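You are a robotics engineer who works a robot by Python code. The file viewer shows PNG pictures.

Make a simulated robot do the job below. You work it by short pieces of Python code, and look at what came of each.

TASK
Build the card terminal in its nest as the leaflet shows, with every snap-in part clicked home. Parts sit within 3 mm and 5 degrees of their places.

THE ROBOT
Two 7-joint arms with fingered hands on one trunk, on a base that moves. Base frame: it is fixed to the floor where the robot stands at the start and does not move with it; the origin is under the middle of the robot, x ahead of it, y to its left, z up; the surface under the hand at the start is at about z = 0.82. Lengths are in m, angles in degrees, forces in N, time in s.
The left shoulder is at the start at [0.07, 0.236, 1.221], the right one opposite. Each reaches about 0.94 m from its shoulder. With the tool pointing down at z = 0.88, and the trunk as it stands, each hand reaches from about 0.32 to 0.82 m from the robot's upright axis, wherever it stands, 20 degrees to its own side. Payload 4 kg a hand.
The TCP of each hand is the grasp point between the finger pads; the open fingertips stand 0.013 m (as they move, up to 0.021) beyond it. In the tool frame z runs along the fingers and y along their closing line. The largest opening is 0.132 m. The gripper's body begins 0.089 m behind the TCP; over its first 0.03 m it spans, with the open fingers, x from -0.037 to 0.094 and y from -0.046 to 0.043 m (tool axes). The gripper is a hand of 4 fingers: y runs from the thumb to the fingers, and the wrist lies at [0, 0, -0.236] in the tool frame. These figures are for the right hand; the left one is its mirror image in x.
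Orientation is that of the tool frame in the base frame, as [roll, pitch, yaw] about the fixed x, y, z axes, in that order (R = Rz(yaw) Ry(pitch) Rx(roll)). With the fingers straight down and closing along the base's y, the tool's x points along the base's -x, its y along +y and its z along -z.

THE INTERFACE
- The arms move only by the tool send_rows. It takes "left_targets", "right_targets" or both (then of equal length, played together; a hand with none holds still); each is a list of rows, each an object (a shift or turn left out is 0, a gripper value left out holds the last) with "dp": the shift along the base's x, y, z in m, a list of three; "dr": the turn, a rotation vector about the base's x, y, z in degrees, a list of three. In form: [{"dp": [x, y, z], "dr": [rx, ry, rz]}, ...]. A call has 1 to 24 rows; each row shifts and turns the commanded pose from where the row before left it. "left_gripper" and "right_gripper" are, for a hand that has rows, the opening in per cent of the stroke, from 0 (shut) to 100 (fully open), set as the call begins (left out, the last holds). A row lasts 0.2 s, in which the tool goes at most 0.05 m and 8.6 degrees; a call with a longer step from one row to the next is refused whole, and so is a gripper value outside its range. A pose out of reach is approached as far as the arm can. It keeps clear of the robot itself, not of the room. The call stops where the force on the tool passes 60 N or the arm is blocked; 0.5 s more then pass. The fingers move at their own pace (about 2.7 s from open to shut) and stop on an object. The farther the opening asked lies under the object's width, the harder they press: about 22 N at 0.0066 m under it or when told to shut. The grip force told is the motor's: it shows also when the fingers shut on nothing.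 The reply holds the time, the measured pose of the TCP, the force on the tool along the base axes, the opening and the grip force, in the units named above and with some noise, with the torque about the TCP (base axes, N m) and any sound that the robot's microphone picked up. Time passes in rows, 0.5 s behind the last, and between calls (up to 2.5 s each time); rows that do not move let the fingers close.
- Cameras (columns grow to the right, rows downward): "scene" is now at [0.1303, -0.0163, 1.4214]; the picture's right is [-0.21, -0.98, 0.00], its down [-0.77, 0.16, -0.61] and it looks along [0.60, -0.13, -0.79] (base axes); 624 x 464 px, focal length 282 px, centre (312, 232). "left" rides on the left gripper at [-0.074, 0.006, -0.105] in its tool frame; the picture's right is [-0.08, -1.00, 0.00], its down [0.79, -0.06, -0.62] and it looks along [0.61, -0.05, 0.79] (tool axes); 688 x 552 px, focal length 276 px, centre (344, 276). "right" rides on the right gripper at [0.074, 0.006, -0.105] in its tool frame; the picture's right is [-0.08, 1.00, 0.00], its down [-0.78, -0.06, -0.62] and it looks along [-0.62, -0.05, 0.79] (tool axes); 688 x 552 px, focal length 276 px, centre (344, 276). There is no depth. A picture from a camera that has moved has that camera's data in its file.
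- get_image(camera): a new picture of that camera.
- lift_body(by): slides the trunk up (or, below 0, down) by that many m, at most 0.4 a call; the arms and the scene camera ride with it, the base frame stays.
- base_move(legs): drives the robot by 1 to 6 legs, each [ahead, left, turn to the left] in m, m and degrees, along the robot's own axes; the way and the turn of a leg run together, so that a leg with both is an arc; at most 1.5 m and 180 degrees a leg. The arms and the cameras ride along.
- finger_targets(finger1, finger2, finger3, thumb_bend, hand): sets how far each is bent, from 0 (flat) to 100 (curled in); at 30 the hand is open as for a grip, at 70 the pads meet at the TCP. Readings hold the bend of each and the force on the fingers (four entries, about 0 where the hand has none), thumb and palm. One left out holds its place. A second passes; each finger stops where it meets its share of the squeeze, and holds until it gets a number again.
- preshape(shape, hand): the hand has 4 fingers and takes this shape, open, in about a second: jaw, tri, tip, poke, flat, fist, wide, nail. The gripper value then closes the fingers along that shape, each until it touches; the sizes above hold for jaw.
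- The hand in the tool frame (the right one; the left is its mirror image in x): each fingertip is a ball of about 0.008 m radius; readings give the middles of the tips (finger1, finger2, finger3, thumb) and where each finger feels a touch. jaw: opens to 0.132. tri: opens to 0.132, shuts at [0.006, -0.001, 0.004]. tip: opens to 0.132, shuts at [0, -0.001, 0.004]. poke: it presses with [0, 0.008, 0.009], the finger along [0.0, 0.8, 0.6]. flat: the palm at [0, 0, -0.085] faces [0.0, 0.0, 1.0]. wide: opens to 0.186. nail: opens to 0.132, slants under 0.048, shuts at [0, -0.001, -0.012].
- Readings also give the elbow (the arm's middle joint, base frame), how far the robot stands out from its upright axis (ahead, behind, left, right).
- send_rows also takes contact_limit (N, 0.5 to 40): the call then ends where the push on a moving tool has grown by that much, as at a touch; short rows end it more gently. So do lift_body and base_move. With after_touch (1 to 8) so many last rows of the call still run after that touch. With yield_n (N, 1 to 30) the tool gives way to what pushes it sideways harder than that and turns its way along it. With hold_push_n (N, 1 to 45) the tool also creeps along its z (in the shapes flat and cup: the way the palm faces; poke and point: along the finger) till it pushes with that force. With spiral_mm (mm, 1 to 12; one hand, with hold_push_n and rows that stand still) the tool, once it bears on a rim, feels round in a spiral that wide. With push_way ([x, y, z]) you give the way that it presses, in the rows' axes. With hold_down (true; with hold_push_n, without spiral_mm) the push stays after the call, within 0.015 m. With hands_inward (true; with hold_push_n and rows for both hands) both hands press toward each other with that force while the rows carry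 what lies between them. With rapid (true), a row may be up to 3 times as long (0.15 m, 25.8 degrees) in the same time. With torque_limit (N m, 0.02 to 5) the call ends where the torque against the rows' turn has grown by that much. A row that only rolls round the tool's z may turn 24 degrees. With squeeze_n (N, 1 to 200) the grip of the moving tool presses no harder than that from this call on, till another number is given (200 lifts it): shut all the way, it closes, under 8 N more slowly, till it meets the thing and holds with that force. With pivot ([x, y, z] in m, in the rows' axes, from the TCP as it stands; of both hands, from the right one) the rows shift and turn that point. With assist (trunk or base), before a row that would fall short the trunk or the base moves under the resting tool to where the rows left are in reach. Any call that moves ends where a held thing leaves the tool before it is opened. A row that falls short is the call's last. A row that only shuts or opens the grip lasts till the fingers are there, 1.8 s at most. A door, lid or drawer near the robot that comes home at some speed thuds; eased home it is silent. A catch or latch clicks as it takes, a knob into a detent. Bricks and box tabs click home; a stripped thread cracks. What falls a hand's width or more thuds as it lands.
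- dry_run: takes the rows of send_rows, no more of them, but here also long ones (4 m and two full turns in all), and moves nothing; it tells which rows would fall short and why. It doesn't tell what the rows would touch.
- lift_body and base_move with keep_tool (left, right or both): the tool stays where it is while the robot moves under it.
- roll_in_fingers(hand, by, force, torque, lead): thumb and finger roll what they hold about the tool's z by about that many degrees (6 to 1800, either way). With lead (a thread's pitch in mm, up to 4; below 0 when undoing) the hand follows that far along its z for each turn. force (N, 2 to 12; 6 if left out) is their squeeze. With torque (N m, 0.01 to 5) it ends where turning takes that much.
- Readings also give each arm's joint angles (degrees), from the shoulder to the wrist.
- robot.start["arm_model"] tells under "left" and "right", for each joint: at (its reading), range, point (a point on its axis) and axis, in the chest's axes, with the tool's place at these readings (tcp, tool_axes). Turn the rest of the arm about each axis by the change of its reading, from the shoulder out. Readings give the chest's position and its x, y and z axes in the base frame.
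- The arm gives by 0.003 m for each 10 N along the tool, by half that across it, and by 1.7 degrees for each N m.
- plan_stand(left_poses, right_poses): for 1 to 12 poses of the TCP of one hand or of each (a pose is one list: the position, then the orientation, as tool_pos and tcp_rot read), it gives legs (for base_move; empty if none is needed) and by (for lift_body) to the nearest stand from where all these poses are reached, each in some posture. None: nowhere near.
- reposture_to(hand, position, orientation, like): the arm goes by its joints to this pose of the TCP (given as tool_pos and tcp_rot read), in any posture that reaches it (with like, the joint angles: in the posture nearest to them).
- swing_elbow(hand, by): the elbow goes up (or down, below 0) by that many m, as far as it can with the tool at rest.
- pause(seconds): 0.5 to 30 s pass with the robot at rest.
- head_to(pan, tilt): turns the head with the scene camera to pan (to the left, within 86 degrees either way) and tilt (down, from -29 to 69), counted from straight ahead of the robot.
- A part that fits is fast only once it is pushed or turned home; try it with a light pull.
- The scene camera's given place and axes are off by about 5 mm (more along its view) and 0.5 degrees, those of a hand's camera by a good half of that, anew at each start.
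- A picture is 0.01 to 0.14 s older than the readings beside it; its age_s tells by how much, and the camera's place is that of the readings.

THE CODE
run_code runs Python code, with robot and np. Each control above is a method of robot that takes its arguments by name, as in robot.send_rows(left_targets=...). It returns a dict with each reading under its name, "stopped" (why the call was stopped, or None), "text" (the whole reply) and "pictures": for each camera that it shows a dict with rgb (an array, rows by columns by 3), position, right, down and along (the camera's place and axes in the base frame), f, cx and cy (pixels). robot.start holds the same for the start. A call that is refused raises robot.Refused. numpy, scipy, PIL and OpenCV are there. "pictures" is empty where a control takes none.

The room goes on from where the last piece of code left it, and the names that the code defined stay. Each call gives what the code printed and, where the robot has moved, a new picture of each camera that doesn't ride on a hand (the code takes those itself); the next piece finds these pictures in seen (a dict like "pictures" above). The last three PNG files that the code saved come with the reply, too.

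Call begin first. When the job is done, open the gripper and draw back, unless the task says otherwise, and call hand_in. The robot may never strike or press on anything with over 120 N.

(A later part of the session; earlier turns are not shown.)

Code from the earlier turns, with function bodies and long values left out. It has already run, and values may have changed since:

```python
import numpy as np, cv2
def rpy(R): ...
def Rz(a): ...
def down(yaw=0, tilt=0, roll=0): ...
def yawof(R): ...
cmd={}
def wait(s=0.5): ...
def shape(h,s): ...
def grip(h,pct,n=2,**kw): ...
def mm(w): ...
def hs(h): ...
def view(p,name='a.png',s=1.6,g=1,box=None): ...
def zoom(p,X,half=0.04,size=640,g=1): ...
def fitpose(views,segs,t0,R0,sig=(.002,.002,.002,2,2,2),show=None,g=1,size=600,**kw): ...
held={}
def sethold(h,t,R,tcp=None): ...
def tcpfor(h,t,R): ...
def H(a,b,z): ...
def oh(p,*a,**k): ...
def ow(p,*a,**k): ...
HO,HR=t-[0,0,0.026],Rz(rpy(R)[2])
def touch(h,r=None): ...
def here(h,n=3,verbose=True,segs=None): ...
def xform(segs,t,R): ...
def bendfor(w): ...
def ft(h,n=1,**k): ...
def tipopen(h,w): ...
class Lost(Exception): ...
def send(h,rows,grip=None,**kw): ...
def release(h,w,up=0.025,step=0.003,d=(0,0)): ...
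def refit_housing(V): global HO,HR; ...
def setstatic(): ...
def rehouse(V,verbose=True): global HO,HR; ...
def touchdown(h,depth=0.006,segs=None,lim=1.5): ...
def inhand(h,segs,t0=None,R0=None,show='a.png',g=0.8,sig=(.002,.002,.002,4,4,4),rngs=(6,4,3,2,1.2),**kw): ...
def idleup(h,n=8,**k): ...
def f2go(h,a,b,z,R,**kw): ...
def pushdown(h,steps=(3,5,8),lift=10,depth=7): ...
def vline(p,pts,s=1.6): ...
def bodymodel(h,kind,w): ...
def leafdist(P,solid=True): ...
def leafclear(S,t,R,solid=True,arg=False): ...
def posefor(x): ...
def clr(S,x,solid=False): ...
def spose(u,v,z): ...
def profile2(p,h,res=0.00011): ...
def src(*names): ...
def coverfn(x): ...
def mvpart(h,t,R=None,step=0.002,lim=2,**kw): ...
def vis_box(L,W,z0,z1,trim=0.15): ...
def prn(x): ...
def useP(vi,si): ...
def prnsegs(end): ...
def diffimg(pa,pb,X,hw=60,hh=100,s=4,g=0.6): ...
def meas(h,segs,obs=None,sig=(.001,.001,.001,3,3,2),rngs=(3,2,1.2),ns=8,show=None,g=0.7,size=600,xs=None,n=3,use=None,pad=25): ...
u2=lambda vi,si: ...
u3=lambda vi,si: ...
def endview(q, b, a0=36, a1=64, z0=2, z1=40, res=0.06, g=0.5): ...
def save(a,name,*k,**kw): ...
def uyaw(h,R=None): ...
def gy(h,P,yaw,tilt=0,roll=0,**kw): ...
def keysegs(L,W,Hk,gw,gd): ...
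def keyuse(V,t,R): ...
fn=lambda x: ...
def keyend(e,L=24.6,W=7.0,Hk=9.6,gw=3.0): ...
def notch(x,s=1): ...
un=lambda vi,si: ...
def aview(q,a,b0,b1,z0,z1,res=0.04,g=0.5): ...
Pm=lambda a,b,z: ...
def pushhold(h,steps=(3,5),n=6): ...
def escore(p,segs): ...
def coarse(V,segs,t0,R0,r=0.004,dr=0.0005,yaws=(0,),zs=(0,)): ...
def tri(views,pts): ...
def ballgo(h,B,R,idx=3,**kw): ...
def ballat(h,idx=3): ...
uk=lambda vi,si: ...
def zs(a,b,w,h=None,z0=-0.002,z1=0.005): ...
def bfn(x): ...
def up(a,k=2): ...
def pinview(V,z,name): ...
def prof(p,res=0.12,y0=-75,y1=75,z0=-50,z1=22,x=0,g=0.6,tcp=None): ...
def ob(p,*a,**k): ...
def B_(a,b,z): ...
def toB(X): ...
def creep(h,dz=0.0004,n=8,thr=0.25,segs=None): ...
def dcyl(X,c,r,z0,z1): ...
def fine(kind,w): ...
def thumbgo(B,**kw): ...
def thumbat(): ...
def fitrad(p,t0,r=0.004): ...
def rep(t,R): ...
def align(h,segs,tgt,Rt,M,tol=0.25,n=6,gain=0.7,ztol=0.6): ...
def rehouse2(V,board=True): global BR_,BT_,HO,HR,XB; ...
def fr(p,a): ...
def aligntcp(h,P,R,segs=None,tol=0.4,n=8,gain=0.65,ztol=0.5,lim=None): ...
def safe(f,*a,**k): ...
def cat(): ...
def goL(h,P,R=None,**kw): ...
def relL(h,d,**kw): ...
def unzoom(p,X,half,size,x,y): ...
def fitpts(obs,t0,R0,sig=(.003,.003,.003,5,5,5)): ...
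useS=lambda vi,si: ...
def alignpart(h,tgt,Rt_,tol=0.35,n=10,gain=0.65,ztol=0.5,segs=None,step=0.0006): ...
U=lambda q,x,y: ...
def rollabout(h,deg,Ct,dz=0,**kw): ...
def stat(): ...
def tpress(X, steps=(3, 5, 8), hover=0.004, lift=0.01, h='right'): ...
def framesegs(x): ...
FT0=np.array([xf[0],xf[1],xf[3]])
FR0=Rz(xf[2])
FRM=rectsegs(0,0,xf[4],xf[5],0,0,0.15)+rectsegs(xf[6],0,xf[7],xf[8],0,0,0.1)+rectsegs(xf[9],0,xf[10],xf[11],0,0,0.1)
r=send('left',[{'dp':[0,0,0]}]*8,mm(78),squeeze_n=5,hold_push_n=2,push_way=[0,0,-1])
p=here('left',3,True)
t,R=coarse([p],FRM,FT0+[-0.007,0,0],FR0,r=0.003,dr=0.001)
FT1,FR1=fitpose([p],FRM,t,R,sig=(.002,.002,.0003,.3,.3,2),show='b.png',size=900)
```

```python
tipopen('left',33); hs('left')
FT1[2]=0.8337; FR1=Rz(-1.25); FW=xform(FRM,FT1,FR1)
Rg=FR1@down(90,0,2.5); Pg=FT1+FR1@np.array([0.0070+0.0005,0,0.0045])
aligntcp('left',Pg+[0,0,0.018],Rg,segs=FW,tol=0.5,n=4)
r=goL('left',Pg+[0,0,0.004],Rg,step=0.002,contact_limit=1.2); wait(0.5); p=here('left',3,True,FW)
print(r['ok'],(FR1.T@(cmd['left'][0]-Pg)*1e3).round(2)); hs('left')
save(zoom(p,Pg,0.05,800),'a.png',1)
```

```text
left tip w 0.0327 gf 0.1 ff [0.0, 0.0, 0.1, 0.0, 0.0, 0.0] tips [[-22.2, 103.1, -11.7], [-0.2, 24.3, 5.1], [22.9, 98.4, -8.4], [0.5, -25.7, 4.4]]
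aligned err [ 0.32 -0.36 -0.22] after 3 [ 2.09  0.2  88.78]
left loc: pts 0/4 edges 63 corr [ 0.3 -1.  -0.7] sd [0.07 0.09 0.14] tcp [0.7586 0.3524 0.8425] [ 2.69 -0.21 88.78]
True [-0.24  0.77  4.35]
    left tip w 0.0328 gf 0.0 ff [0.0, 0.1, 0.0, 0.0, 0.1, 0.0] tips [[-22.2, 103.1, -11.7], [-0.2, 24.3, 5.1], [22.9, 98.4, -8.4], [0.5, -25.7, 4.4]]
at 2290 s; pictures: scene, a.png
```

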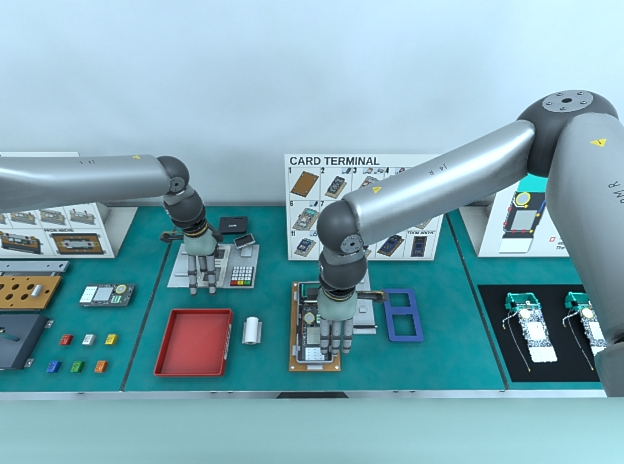

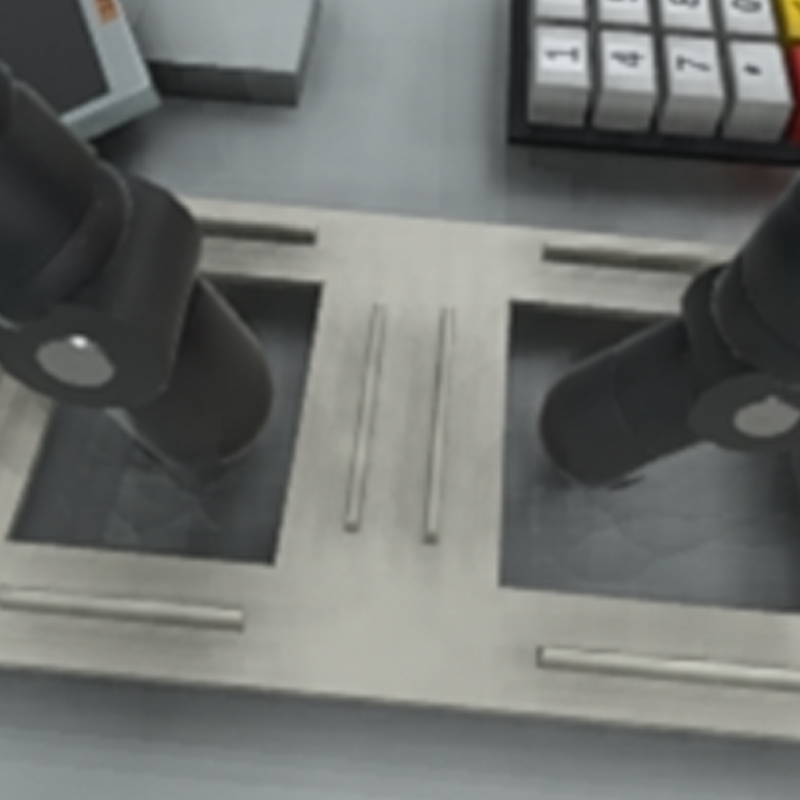

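```python
Rg=FR1@down(90,0,1.0)
aligntcp('left',Pg+[0,0,0.003],Rg,segs=FW,tol=0.4,n=3)
p=touchdown('left',0.006,FW,lim=1.0); hs('left')
print((FR1.T@(cmd['left'][0]-FT1)*1e3).round(2), yawof(cmd['left'][1]))
```

```text
aligned err [ 0.1  -0.14 -0.31] after 2 [ 1.2  -0.11 88.78]
   >> stopped in row 5 (left hand): the force on the tool changed by as much as was asked; the commanded pose now lies on the row's line, as far along as the tool got
stopped
    ['left_touch: [-, -, -, [0.001, -0.0295, 0.0154]]']
   tcp above bench 19.4
    left tip w 0.0328 gf 0.1 ff [0.1, 0.1, 0.1, 0.1, 0.9, 0.1] tips [[-22.2, 103.1, -11.7], [-0.2, 24.3, 5.1], [22.9, 98.4, -8.4], [0.5, -25.7, 4.4]]
[ 7.63 -0.55  5.19] [ 1.2865 -0.0033 88.9761]
at 2295 s; pictures: scene
```

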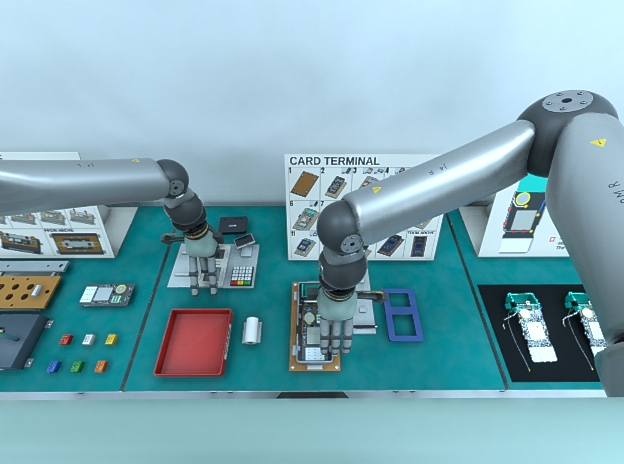

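```python
rollabout('left',-0.7,[0,-0.0295,0.0154]); wait(0.5); touch('left')
r=safe(lambda:grip('left',mm(12),8,squeeze_n=6)); wait(0.5); hs('left'); touch('left')
p=here('left',3,True)
t,R=fitpose([p],FRM,FT1,FR1,sig=(.002,.002,.0003,.3,.3,2),show='a.png',size=800); sethold('left',t,R); print(held['left'])
```

```text
['left_mean force: [0.3, 0.02, -0.14]']
    left tip w 0.0209 gf 6.2 ff [0.4, 5.6, 0.5, 0.0, 6.3, 0.1] tips [[-23.6, 79.2, 2.7], [0.5, 18.0, 5.0], [23.0, 78.2, 3.2], [0.3, -20.9, 4.6]]
    ['left_mean force: [0.14, 0.34, 0.94]', 'left_touch: [[-0.0233, 0.0723, 0.0061], [-0.0001, 0.0127, 0.0053], [0.0232, 0.0724, 0.0057], [0.0004, -0.0126, 0.004]]']
left loc: pts 2/5 edges 0 corr [ 0.1 -0.2  0.3] sd [0.56 0.48 0.48] tcp [0.7586 0.3504 0.8381] [ 0.3 -0.1 89. ]
pose [0.7515 0.3507 0.8331] [-0.1  -0.02 -0.81] moved [ 0.14 -1.1  -0.58] [-0.1  -0.02  0.44]
(array([-0.0002,  0.007 ,  0.005 ]), array([[-0.0034, -1.    , -0.0036],
       [-1.    ,  0.0033,  0.0055],
       [-0.0055,  0.0036, -1.    ]]))
at 2299 s; pictures: scene, a.png
```

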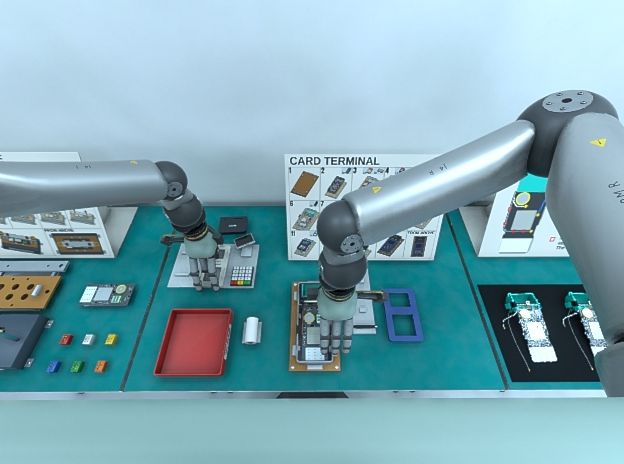

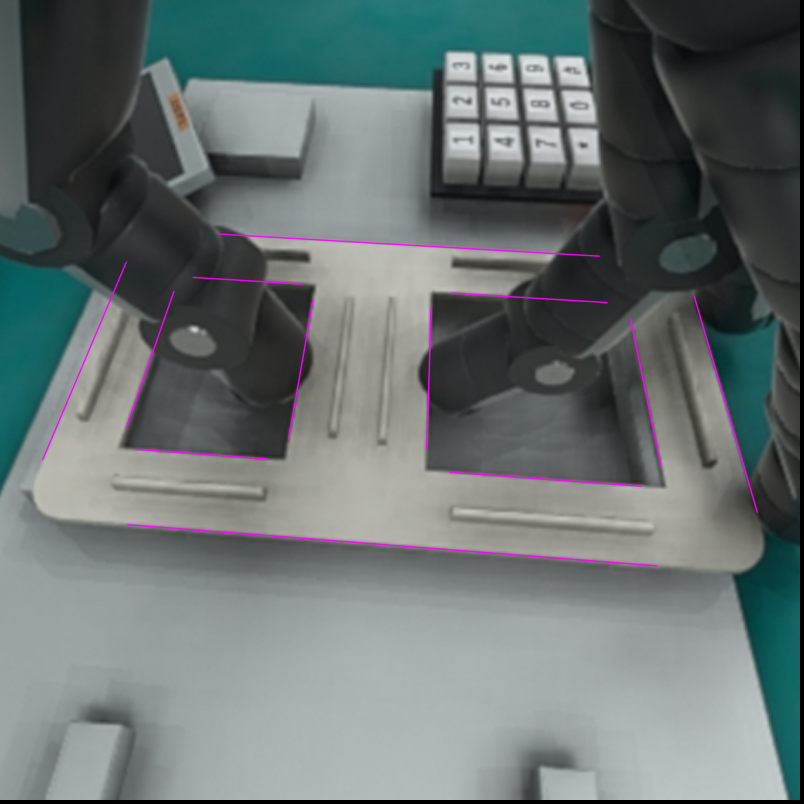

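```python
f=idleup; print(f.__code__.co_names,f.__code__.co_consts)
idleup('left'); hs('left'); touch('left')
relL('left',[0,0,0.003],step=0.001); wait(0.5); hs('left'); touch('left')
V,t,R=meas('left',FRM,sig=(.002,.002,.002,4,4,2),show='a.png',g=1,size=800)
```

```text
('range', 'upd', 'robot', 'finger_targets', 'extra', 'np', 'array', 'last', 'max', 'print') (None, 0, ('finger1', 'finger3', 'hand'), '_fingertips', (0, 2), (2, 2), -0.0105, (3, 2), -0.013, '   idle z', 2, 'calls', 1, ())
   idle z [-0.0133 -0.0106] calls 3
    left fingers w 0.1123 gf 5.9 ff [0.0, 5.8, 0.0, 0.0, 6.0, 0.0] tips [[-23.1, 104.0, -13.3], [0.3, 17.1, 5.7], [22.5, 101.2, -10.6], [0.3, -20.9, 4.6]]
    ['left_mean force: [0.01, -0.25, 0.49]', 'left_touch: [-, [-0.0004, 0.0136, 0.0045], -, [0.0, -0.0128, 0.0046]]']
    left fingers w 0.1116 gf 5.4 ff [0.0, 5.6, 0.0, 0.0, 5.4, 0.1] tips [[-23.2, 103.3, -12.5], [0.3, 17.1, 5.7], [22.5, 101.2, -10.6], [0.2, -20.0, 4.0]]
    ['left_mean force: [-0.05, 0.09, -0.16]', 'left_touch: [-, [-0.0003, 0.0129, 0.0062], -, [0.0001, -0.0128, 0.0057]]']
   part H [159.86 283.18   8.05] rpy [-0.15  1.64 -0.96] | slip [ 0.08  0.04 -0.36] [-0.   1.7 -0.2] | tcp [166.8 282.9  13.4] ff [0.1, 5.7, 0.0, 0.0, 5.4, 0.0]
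at 2304 s; pictures: scene, a.png
```

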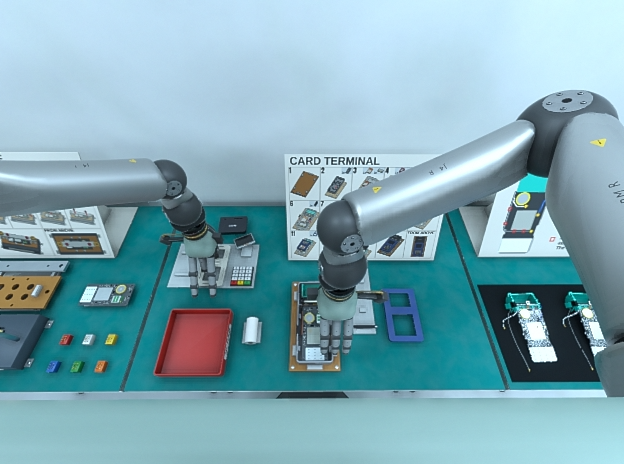

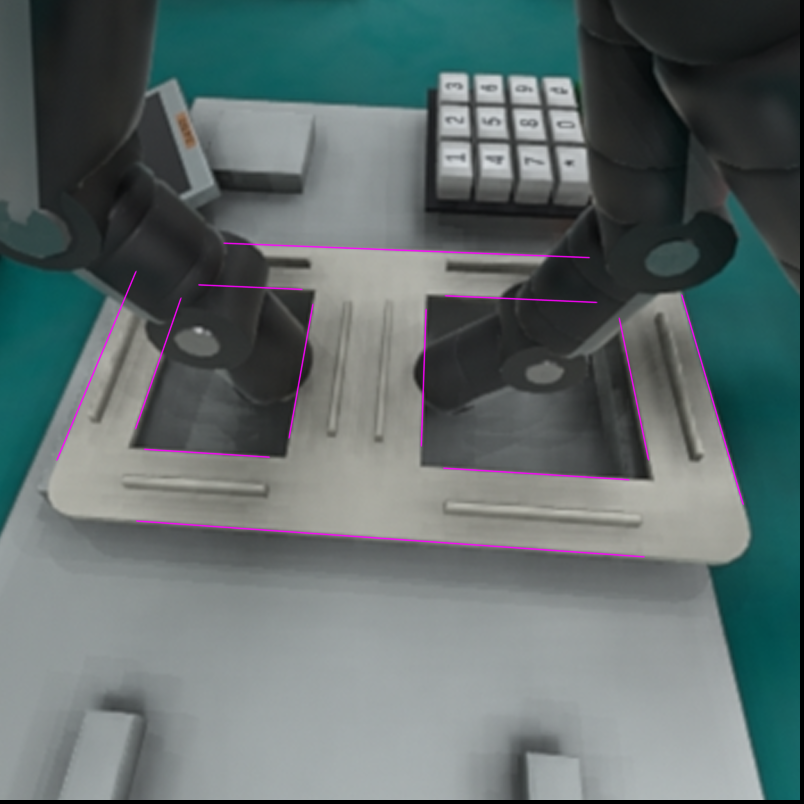

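```python
relL('left',[0,0,0.006],step=0.002); wait(0.5); touch('left')
V,t,R=meas('left',FRM,sig=(.002,.002,.002,4,4,2)); print(held['left'][0]*1e3, rpy(down(90).T.T@held['left'][1]) if False else '')
wait(3); touch('left')
V,t,R=meas('left',FRM,sig=(.002,.002,.002,4,4,2),show='a.png',g=1,size=800); print(held['left'][0]*1e3)
```

```text
['left_mean force: [-0.34, -0.22, 0.04]', 'left_touch: [-, [-0.0005, 0.0128, 0.0062], -, [-0.0004, -0.0129, 0.0052]]']
   part H [160.59 282.89  12.93] rpy [-0.26  1.55 -0.96] | slip [-0.03  0.04  0.06] [-0.1 -0.1  0.1] | tcp [167.6 282.5  18.2] ff [0.1, 5.6, 0.0, 0.1, 5.2, 0.1]
[-0.2346  6.9993  5.3002] 
    ['left_mean force: [-0.05, -0.05, -0.05]', 'left_touch: [-, [-0.0002, 0.0131, 0.006], -, [0.0001, -0.0134, 0.0059]]']
   part H [160.63 283.04  12.96] rpy [-0.25  1.57 -1.05] | slip [0.01 0.01 0.01] [0. 0. 0.] | tcp [167.6 282.6  18.2] ff [0.0, 5.6, 0.0, 0.0, 5.3, 0.0]
[-0.2408  6.993   5.2926]
at 2310 s; pictures: scene, a.png
```

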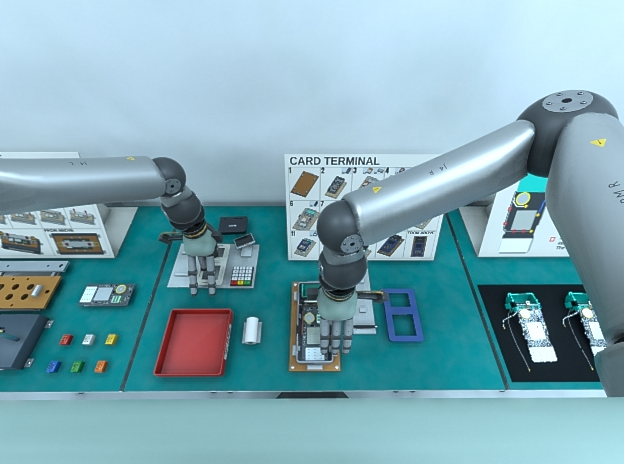

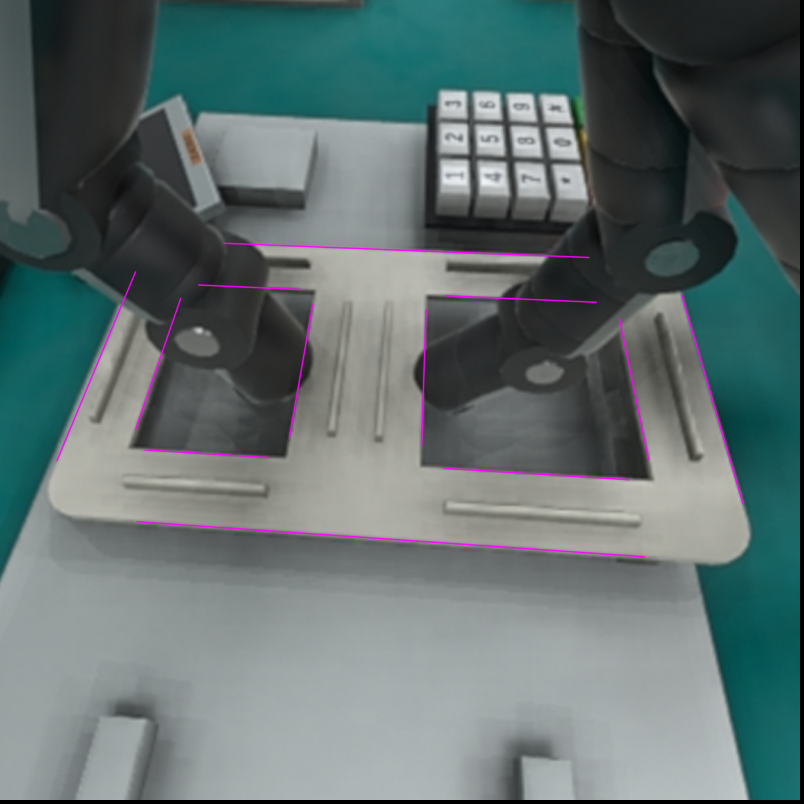

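```python
V=[]
for P in ([0.56,0.085,0.885],[0.56,0.02,0.885]):
    goL('right',P,down(90)); wait(0.5); V.append(here('right',4))
rehouse2(V,board=True)
save(np.hstack([oh(p,-102,45,-47,47,24,res=0.15) for p in V]),'a.png',1)
save(np.hstack([zoom(V[1],H(-66,37,23),0.015,500),zoom(V[1],H(10,37,23),0.015,500),zoom(V[1],H(37,35,23),0.015,500)]),'b.png',1)
```

```text
right loc: pts 17/23 edges 52 corr [ 1.3 -0.3  0.6] sd [0.09 0.07 0.09] tcp [0.5605 0.0841 0.8827] [ 0.7   0.09 90.11]
right loc: pts 65/72 edges 74 corr [ 1.1  1.  -0.2] sd [0.11 0.1  0.12] tcp [0.5603 0.0188 0.8845] [ 0.2   0.09 90.13]
pose [0.5892 0.0697 0.8293] [0.   0.   0.08] moved [-0.06  0.25  0.  ] [0.   0.   0.18]
pose [0.5596 0.0688 0.846 ] [ 0.    0.   -0.47] moved [ 0.19 -0.36  0.  ] [ 0.    0.   -0.55]
board in H [-29.61  -0.86  16.7 ]
at 2313 s; pictures: scene, a.png, b.png
```

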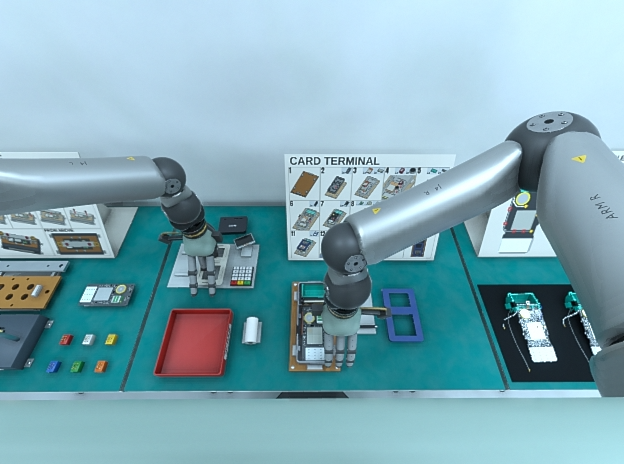

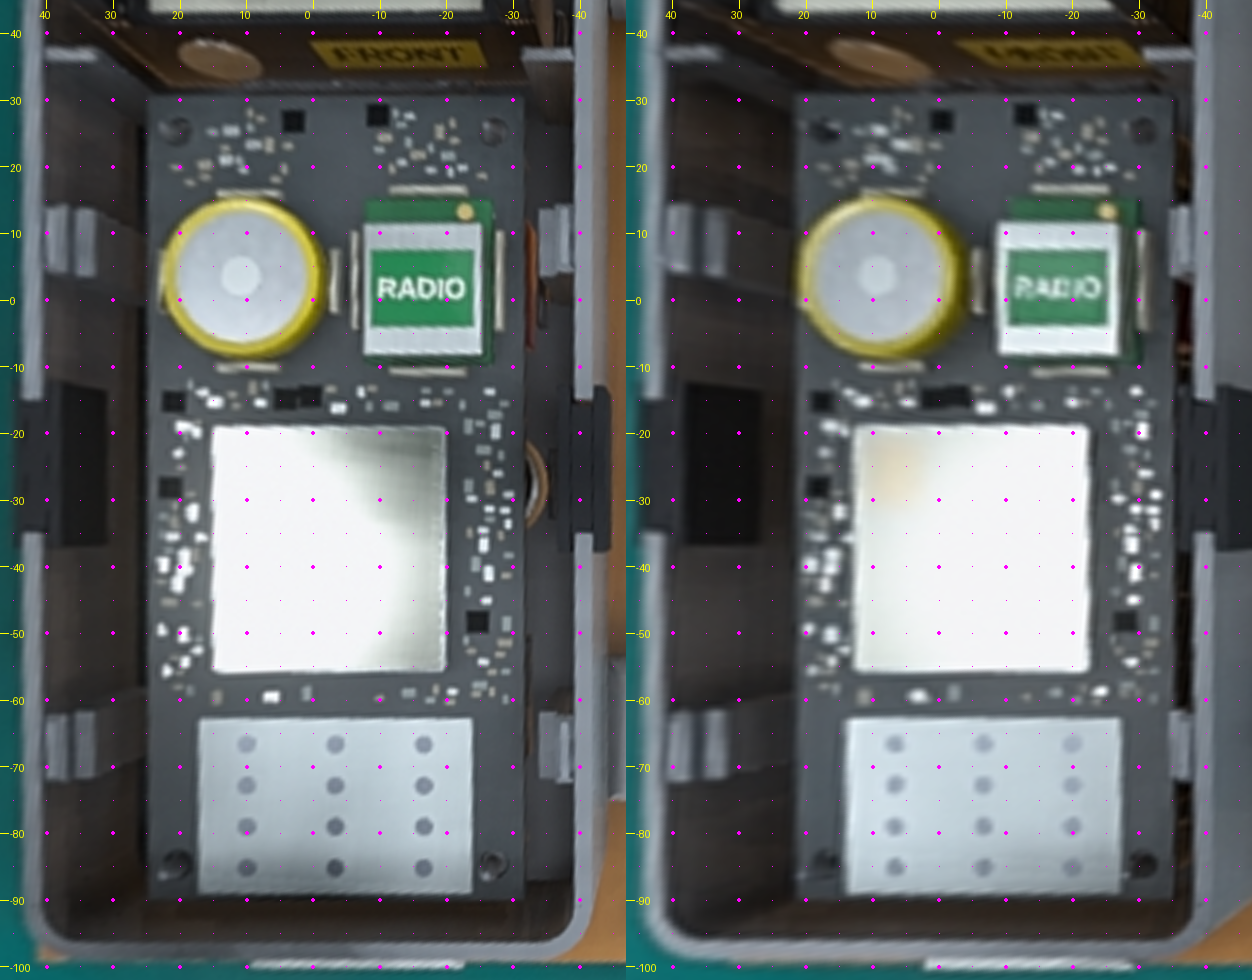

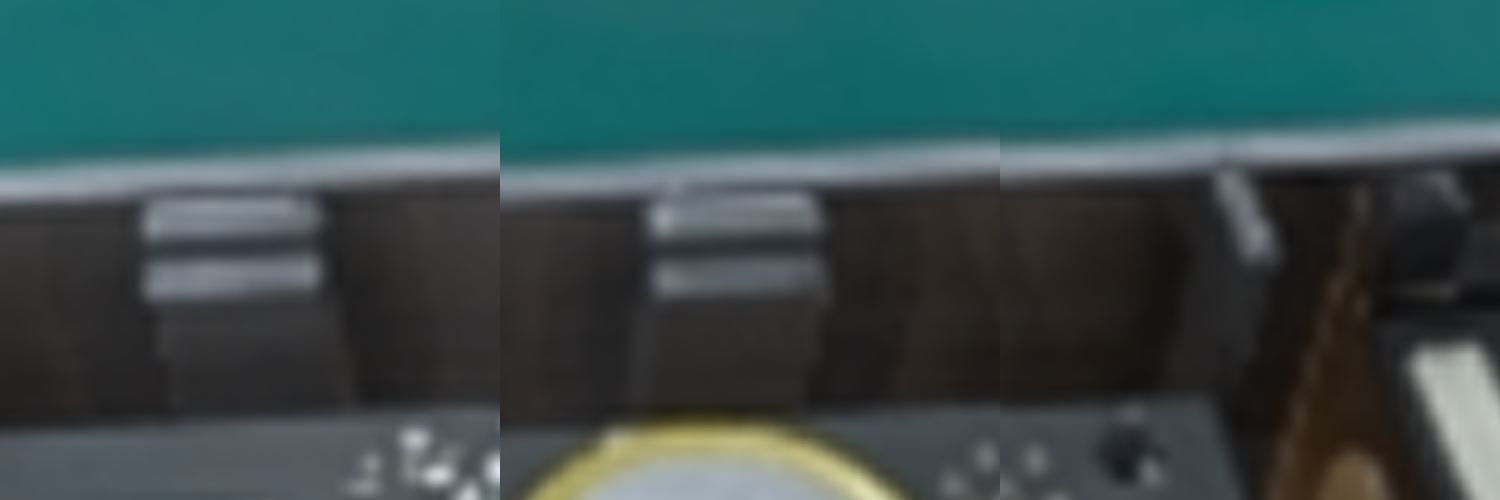

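```python
goL('right',[0.565,-0.10,0.89],down(90))
relL('left',[0,0,0.04],step=0.008); 
P,Rt=tcpfor('left',H(-29.5,0,52),HR)
goL('left',[0.66,0.21,P[2]+0.004],Rt,step=0.015); goL('left',P,Rt,step=0.015); wait(0.5); touch('left')
V,t,R=meas('left',FRM,obs='right',sig=(.002,.002,.002,3,3,2),show='a.png',g=1,size=750); print(held['left'][0]*1e3)
```

```text
>> stopped in row 6 (left hand): the held thing left the tool; the commanded pose is now the measured one
   (lost flag)
    ['left_mean force: [-0.05, 0.34, 0.3]']
   part H [-29.55  -0.87  51.96] rpy [-1.36 -0.28  0.22] | slip [ 0.34 -0.59 -1.04] [-1.1 -0.5  0.1] | tcp [-23.   -0.5  58.4] ff [0.0, 0.0, 0.0, 0.1, 0.0, 0.1]
[0.3512 6.6772 6.3402]
at 2325 s; pictures: scene, a.png
```

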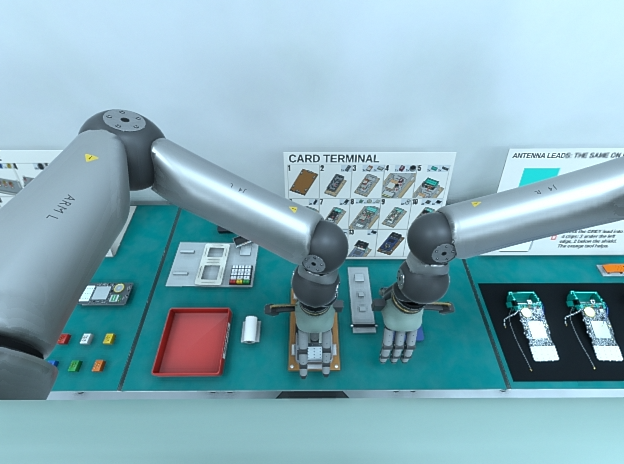

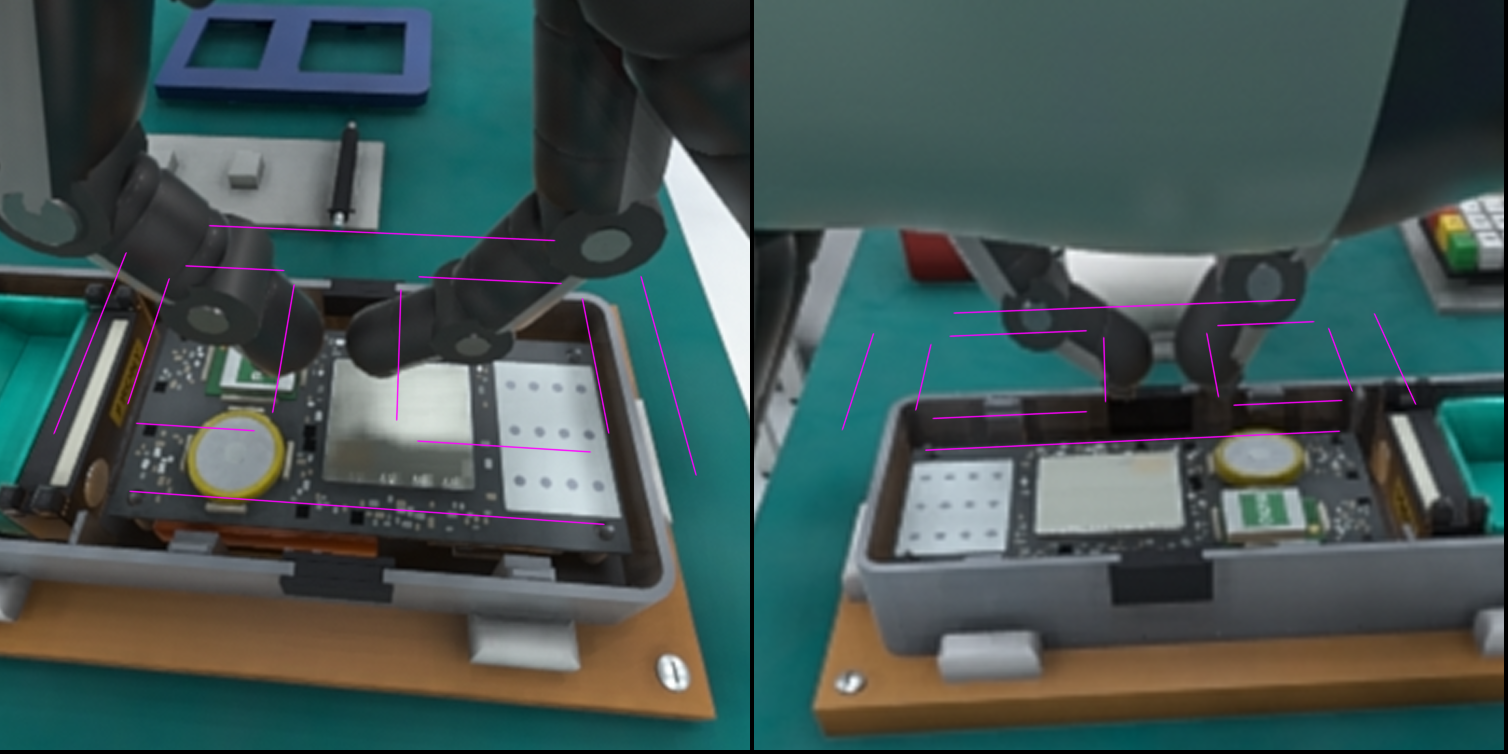

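```python
relL('left',[0,0,0.02]); shape('left','jaw'); grip('left',100,8)
goL('left',[0.66,0.25,0.91],down(90)); 
VF2=[]
for P,y in [([0.745,0.335,0.895],90),([0.72,0.37,0.89],90)]:
    goL('left',P,down(y)); wait(0.5); VF2.append(here('left',4))
save(np.hstack([ow(p,670,850,225,420,833.5,res=0.27,step=10) for p in VF2[:2]]),'a.png',1)
view(VF2[0],'b.png',1.6)
```

```text
left loc: pts 2/9 edges 0 corr [ 0.1  0.4 -0.3] sd [0.54 0.51 0.59] tcp [0.7461 0.3349 0.895 ] [-0.2 -0.2 89.9]
left loc: pts 2/9 edges 0 corr [0.5 0.4 0.2] sd [0.59 0.53 0.57] tcp [0.7194 0.37   0.8902] [-0.2  -0.2  89.91]
at 2335 s; pictures: scene, a.png, b.png
```

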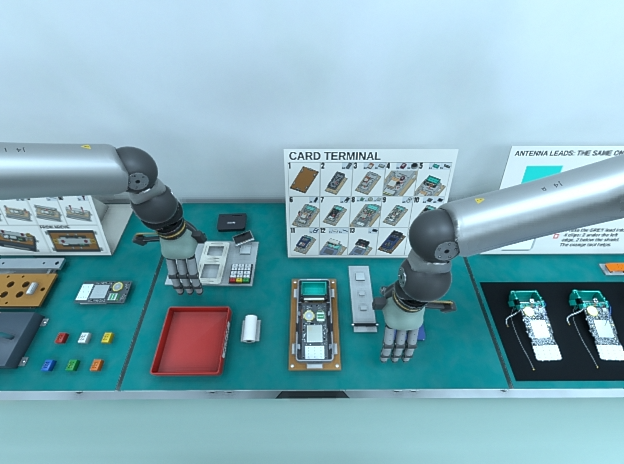

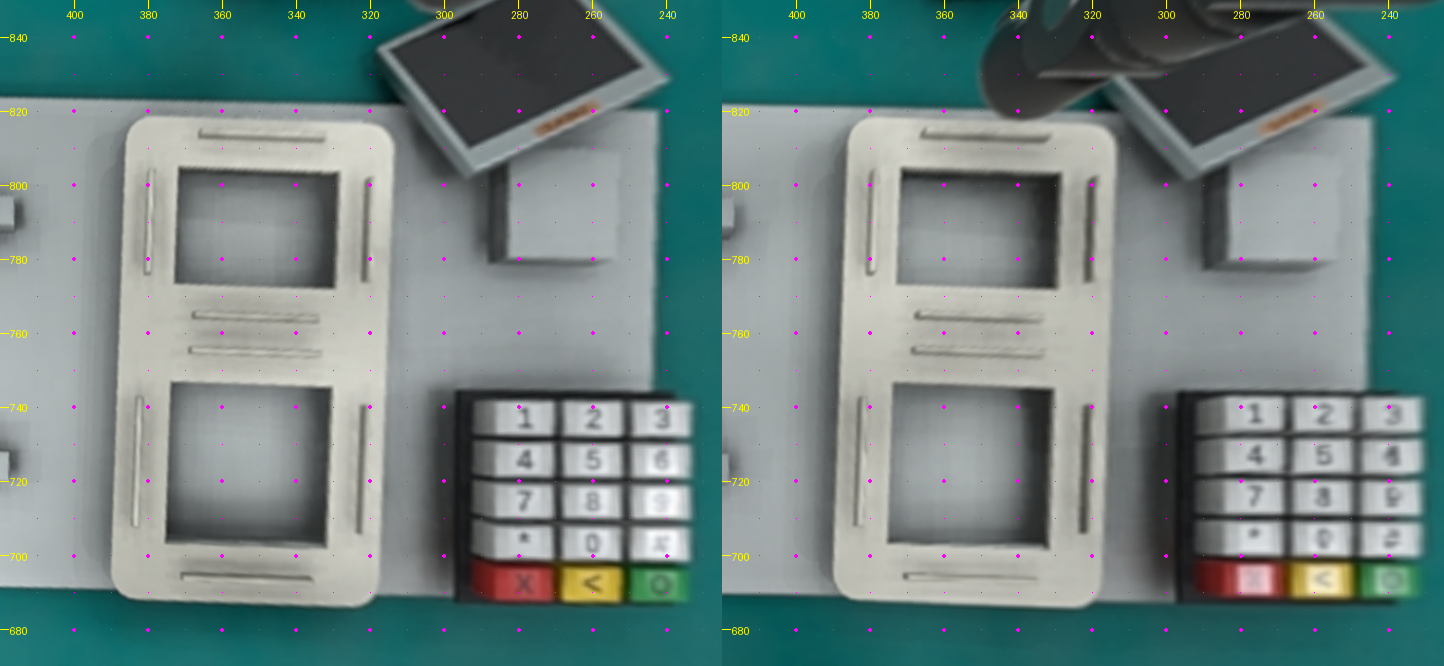

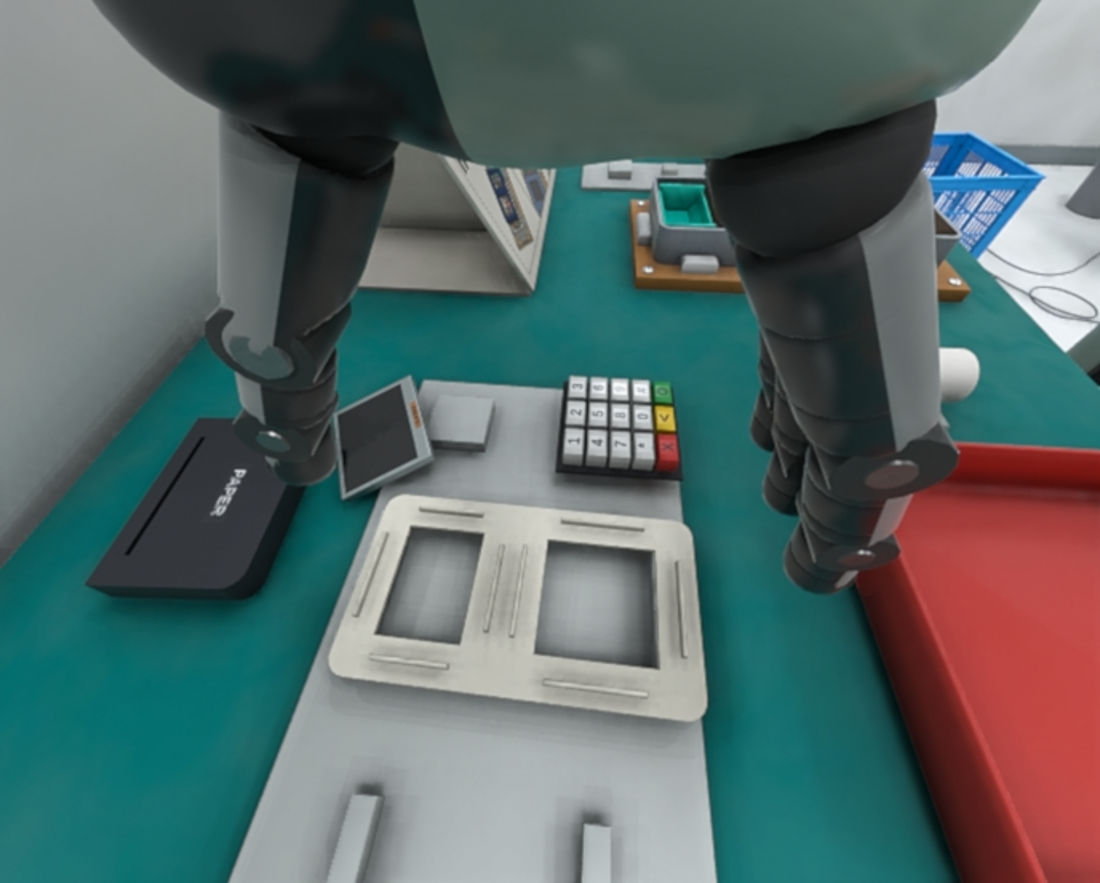

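```python
t,R=coarse(VF2,FRM,np.array([0.7525,0.3515,0.8337]),Rz(-1.8),r=0.002,dr=0.001)
FT1,FR1=fitpose(VF2,FRM,t,R,sig=(.002,.002,.001,.5,.5,2))
FR1=Rz(rpy(FR1)[2]); FW=xform(FRM,FT1,FR1)
Rg=FR1@down(90,0,1.0); Pg=FT1+FR1@np.array([0.0069-0.0008,0,-0.0028])
goL('left',Pg+[0,0,0.04],Rg)
shape('left','nail'); grip('left',mm(18),12,squeeze_n=5); hs('left')
aligntcp('left',Pg+[0,0,0.010],Rg,segs=FW,tol=0.4,n=4)
p=here('left',3,True,FW); pr=None
save(zoom(p,Pg,0.06,900),'a.png',1); hs('left')
```

```text
pose [0.7522 0.3523 0.8343] [-0.49 -0.07 -1.96] moved [-0.34 -0.21  0.64] [-0.49 -0.06 -0.16]
    left nail w 0.018 gf 0.1 ff [0.1, 0.0, 0.0, 0.1, 0.0, 0.0] tips [[-23.2, 102.4, -13.2], [0.2, 16.3, -11.3], [23.3, 102.0, -11.6], [0.4, -18.3, -12.3]]
aligned err [-0.44 -0.01  0.53] after 3 [ 0.91 -0.01 87.91]
left loc: pts 0/2 edges 50 corr [-1.  -0.3 -0.3] sd [0.08 0.08 0.13] tcp [0.7579 0.3521 0.8421] [ 0.91 -0.01 87.91]
    left nail w 0.018 gf 0.0 ff [0.0, 0.1, 0.0, 0.0, 0.0, 0.1] tips [[-23.2, 102.4, -13.2], [0.2, 16.3, -11.3], [23.3, 102.0, -11.6], [0.4, -18.3, -12.3]]
at 2357 s; pictures: scene, a.png
```

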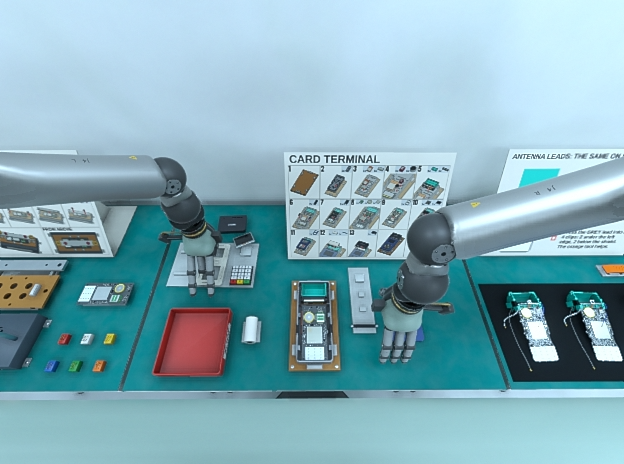

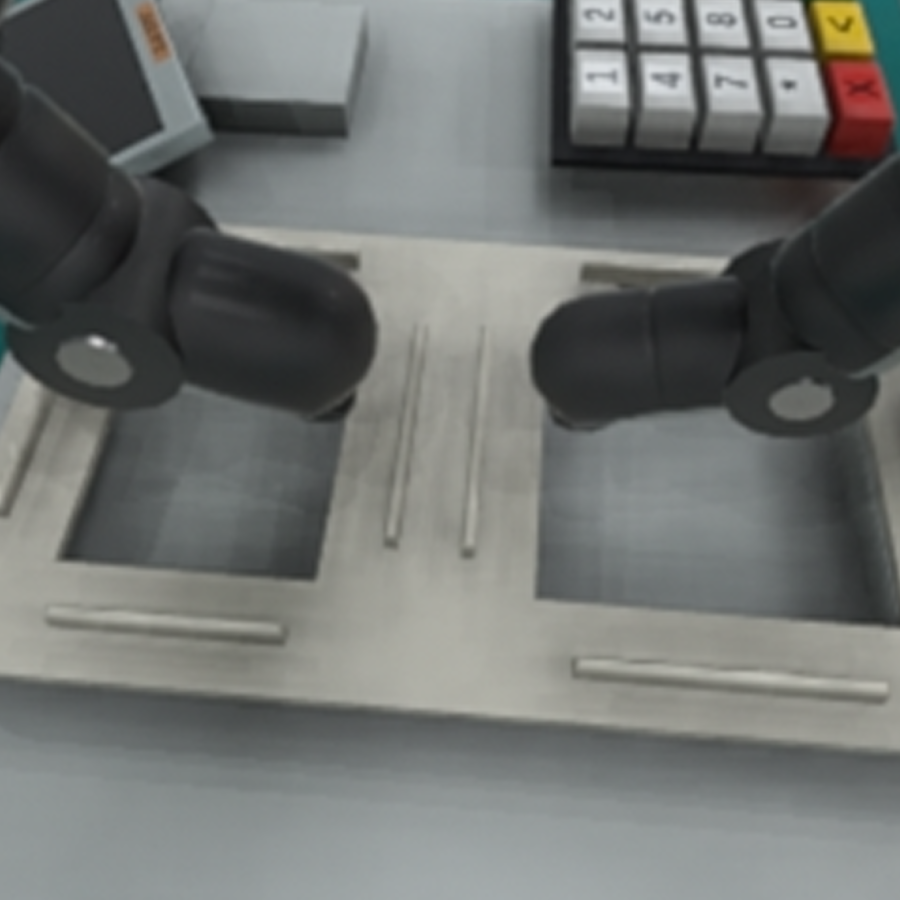

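```python
grip('left',mm(12),4,squeeze_n=5); hs('left')
aligntcp('left',Pg+[0,0,0.005],Rg,segs=FW,tol=0.4,n=4)
p=touchdown('left',0.008,FW,lim=1.0); hs('left')
print((FR1.T@(cmd['left'][0]-FT1)*1e3).round(2), yawof(cmd['left'][1]))
save(zoom(p,Pg,0.04,900),'a.png',1)
```

```text
left nail w 0.0121 gf 0.0 ff [0.1, 0.0, 0.0, 0.1, 0.0, 0.1] tips [[-22.6, 100.1, -9.9], [0.0, 14.1, -11.1], [22.8, 100.8, -10.0], [0.7, -16.7, -11.7]]
aligned err [ 0.62 -0.18  0.19] after 3 [ 0.9  -0.01 87.91]
   >> stopped in row 9 (left hand): the force on the tool changed by as much as was asked; the commanded pose now lies on the row's line, as far along as the tool got
stopped
    []
   tcp above bench 12.2
    left nail w 0.0122 gf 0.0 ff [0.0, 0.1, 0.0, 0.0, 0.1, 0.0] tips [[-22.6, 100.1, -9.9], [0.0, 14.1, -11.1], [23.1, 99.5, -10.3], [0.6, -15.2, -11.9]]
[ 6.76  0.58 -2.59] [ 0.9073 -0.007  87.9081]
at 2367 s; pictures: scene, a.png
```

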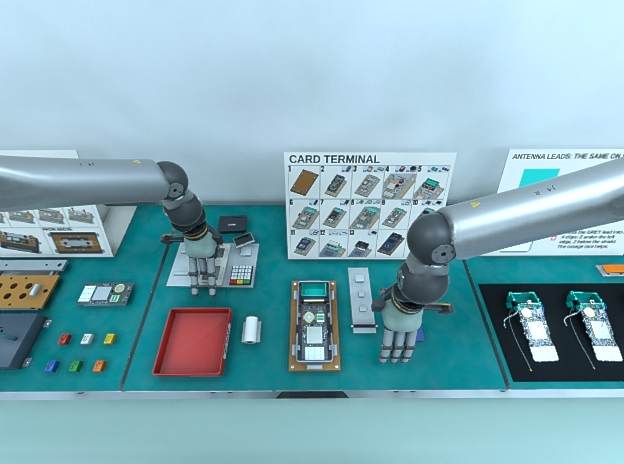

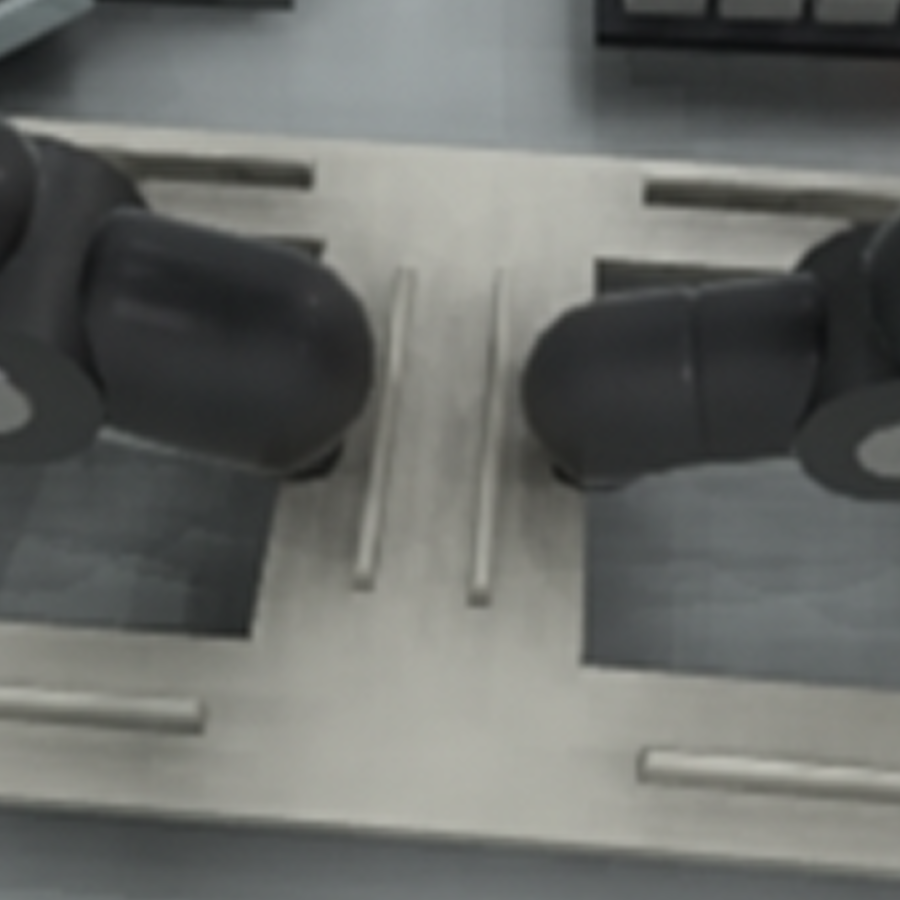

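```python
r=send('left',[{'dp':[0,0,0]}]*6,hold_push_n=2,push_way=[0,0,-1]); touch('left',r); hs('left')
```

```text
['left_mean force: [-0.32, 0.13, 1.41]', 'left_touch: [-, [-0.0001, 0.012, -0.0021], -, [0.0003, -0.0126, -0.0039]]']
    left nail w 0.0131 gf 0.0 ff [0.0, 0.5, 0.0, 0.1, 1.8, 0.0] tips [[-22.6, 100.1, -9.9], [0.0, 14.1, -11.1], [23.1, 99.5, -10.3], [0.2, -14.5, -12.5]]
at 2369 s; pictures: scene
```

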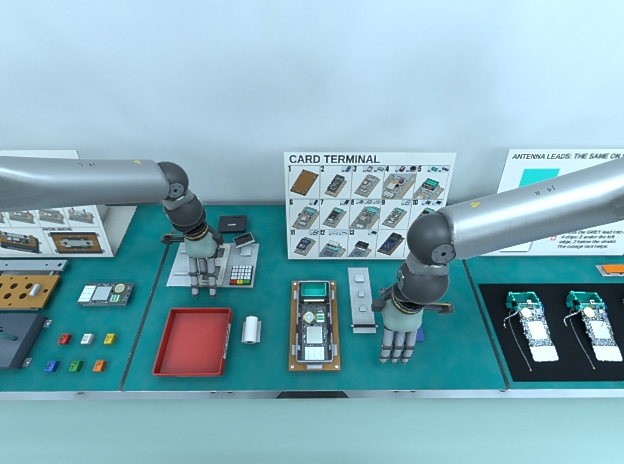

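```python
r=send('left',[{'dp':[0,0,0]}]*4,hold_push_n=3,push_way=[0,0,-1]); touch('left',r)
try:
    r=send('left',[{'dp':[0,0,0]}]*8,0,squeeze_n=5,hold_push_n=3,push_way=[0,0,-1]); touch('left',r)
except Lost as e: print(e)
hs('left'); wait(1); hs('left'); touch('left')
p=here('left',3,True)
t,R=fitpose([p],FRM,FT1,FR1,sig=(.002,.002,.0005,.5,.5,2)); sethold('left',t,R); print(held['left'][0]*1e3)
save(zoom(p,Pg,0.04,900),'a.png',1)
```

```text
['left_mean force: [-0.66, 0.31, 3.18]', 'left_touch: [-, [0.0, 0.0101, -0.0027], -, [0.0002, -0.0121, -0.0034]]']
    ['left_mean force: [-0.12, -0.04, 2.98]', 'left_touch: [-, [0.0, 0.0051, -0.0049], -, [0.0008, -0.007, -0.0041]]']
    left nail w 0.0051 gf 4.9 ff [0.0, 5.6, 0.0, 0.0, 4.9, 0.0] tips [[-23.4, 82.7, 1.5], [-0.2, 9.3, -11.0], [23.3, 84.8, 0.1], [-0.5, -12.8, -13.0]]
    left nail w 0.0051 gf 5.0 ff [0.0, 5.6, 0.0, 0.1, 4.9, 0.0] tips [[-23.1, 82.0, 1.7], [-0.2, 9.3, -11.0], [23.1, 81.6, 0.6], [-0.5, -12.8, -13.0]]
    ['left_mean force: [-0.77, -0.11, 2.78]', 'left_touch: [-, [-0.0001, 0.006, -0.0047], -, [0.0014, -0.0073, -0.004]]']
left loc: pts 1/3 edges 0 corr [0.4 0.3 0.2] sd [0.6  0.57 0.54] tcp [0.7587 0.3514 0.8307] [ 0.9  0.  87.9]
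pose [0.7519 0.3513 0.8335] [-0.07  0.09 -2.01] moved [-0.29 -0.99 -0.8 ] [-0.07  0.09 -0.05]
[ 0.3821  6.823  -2.7549]
at 2374 s; pictures: scene, a.png
```

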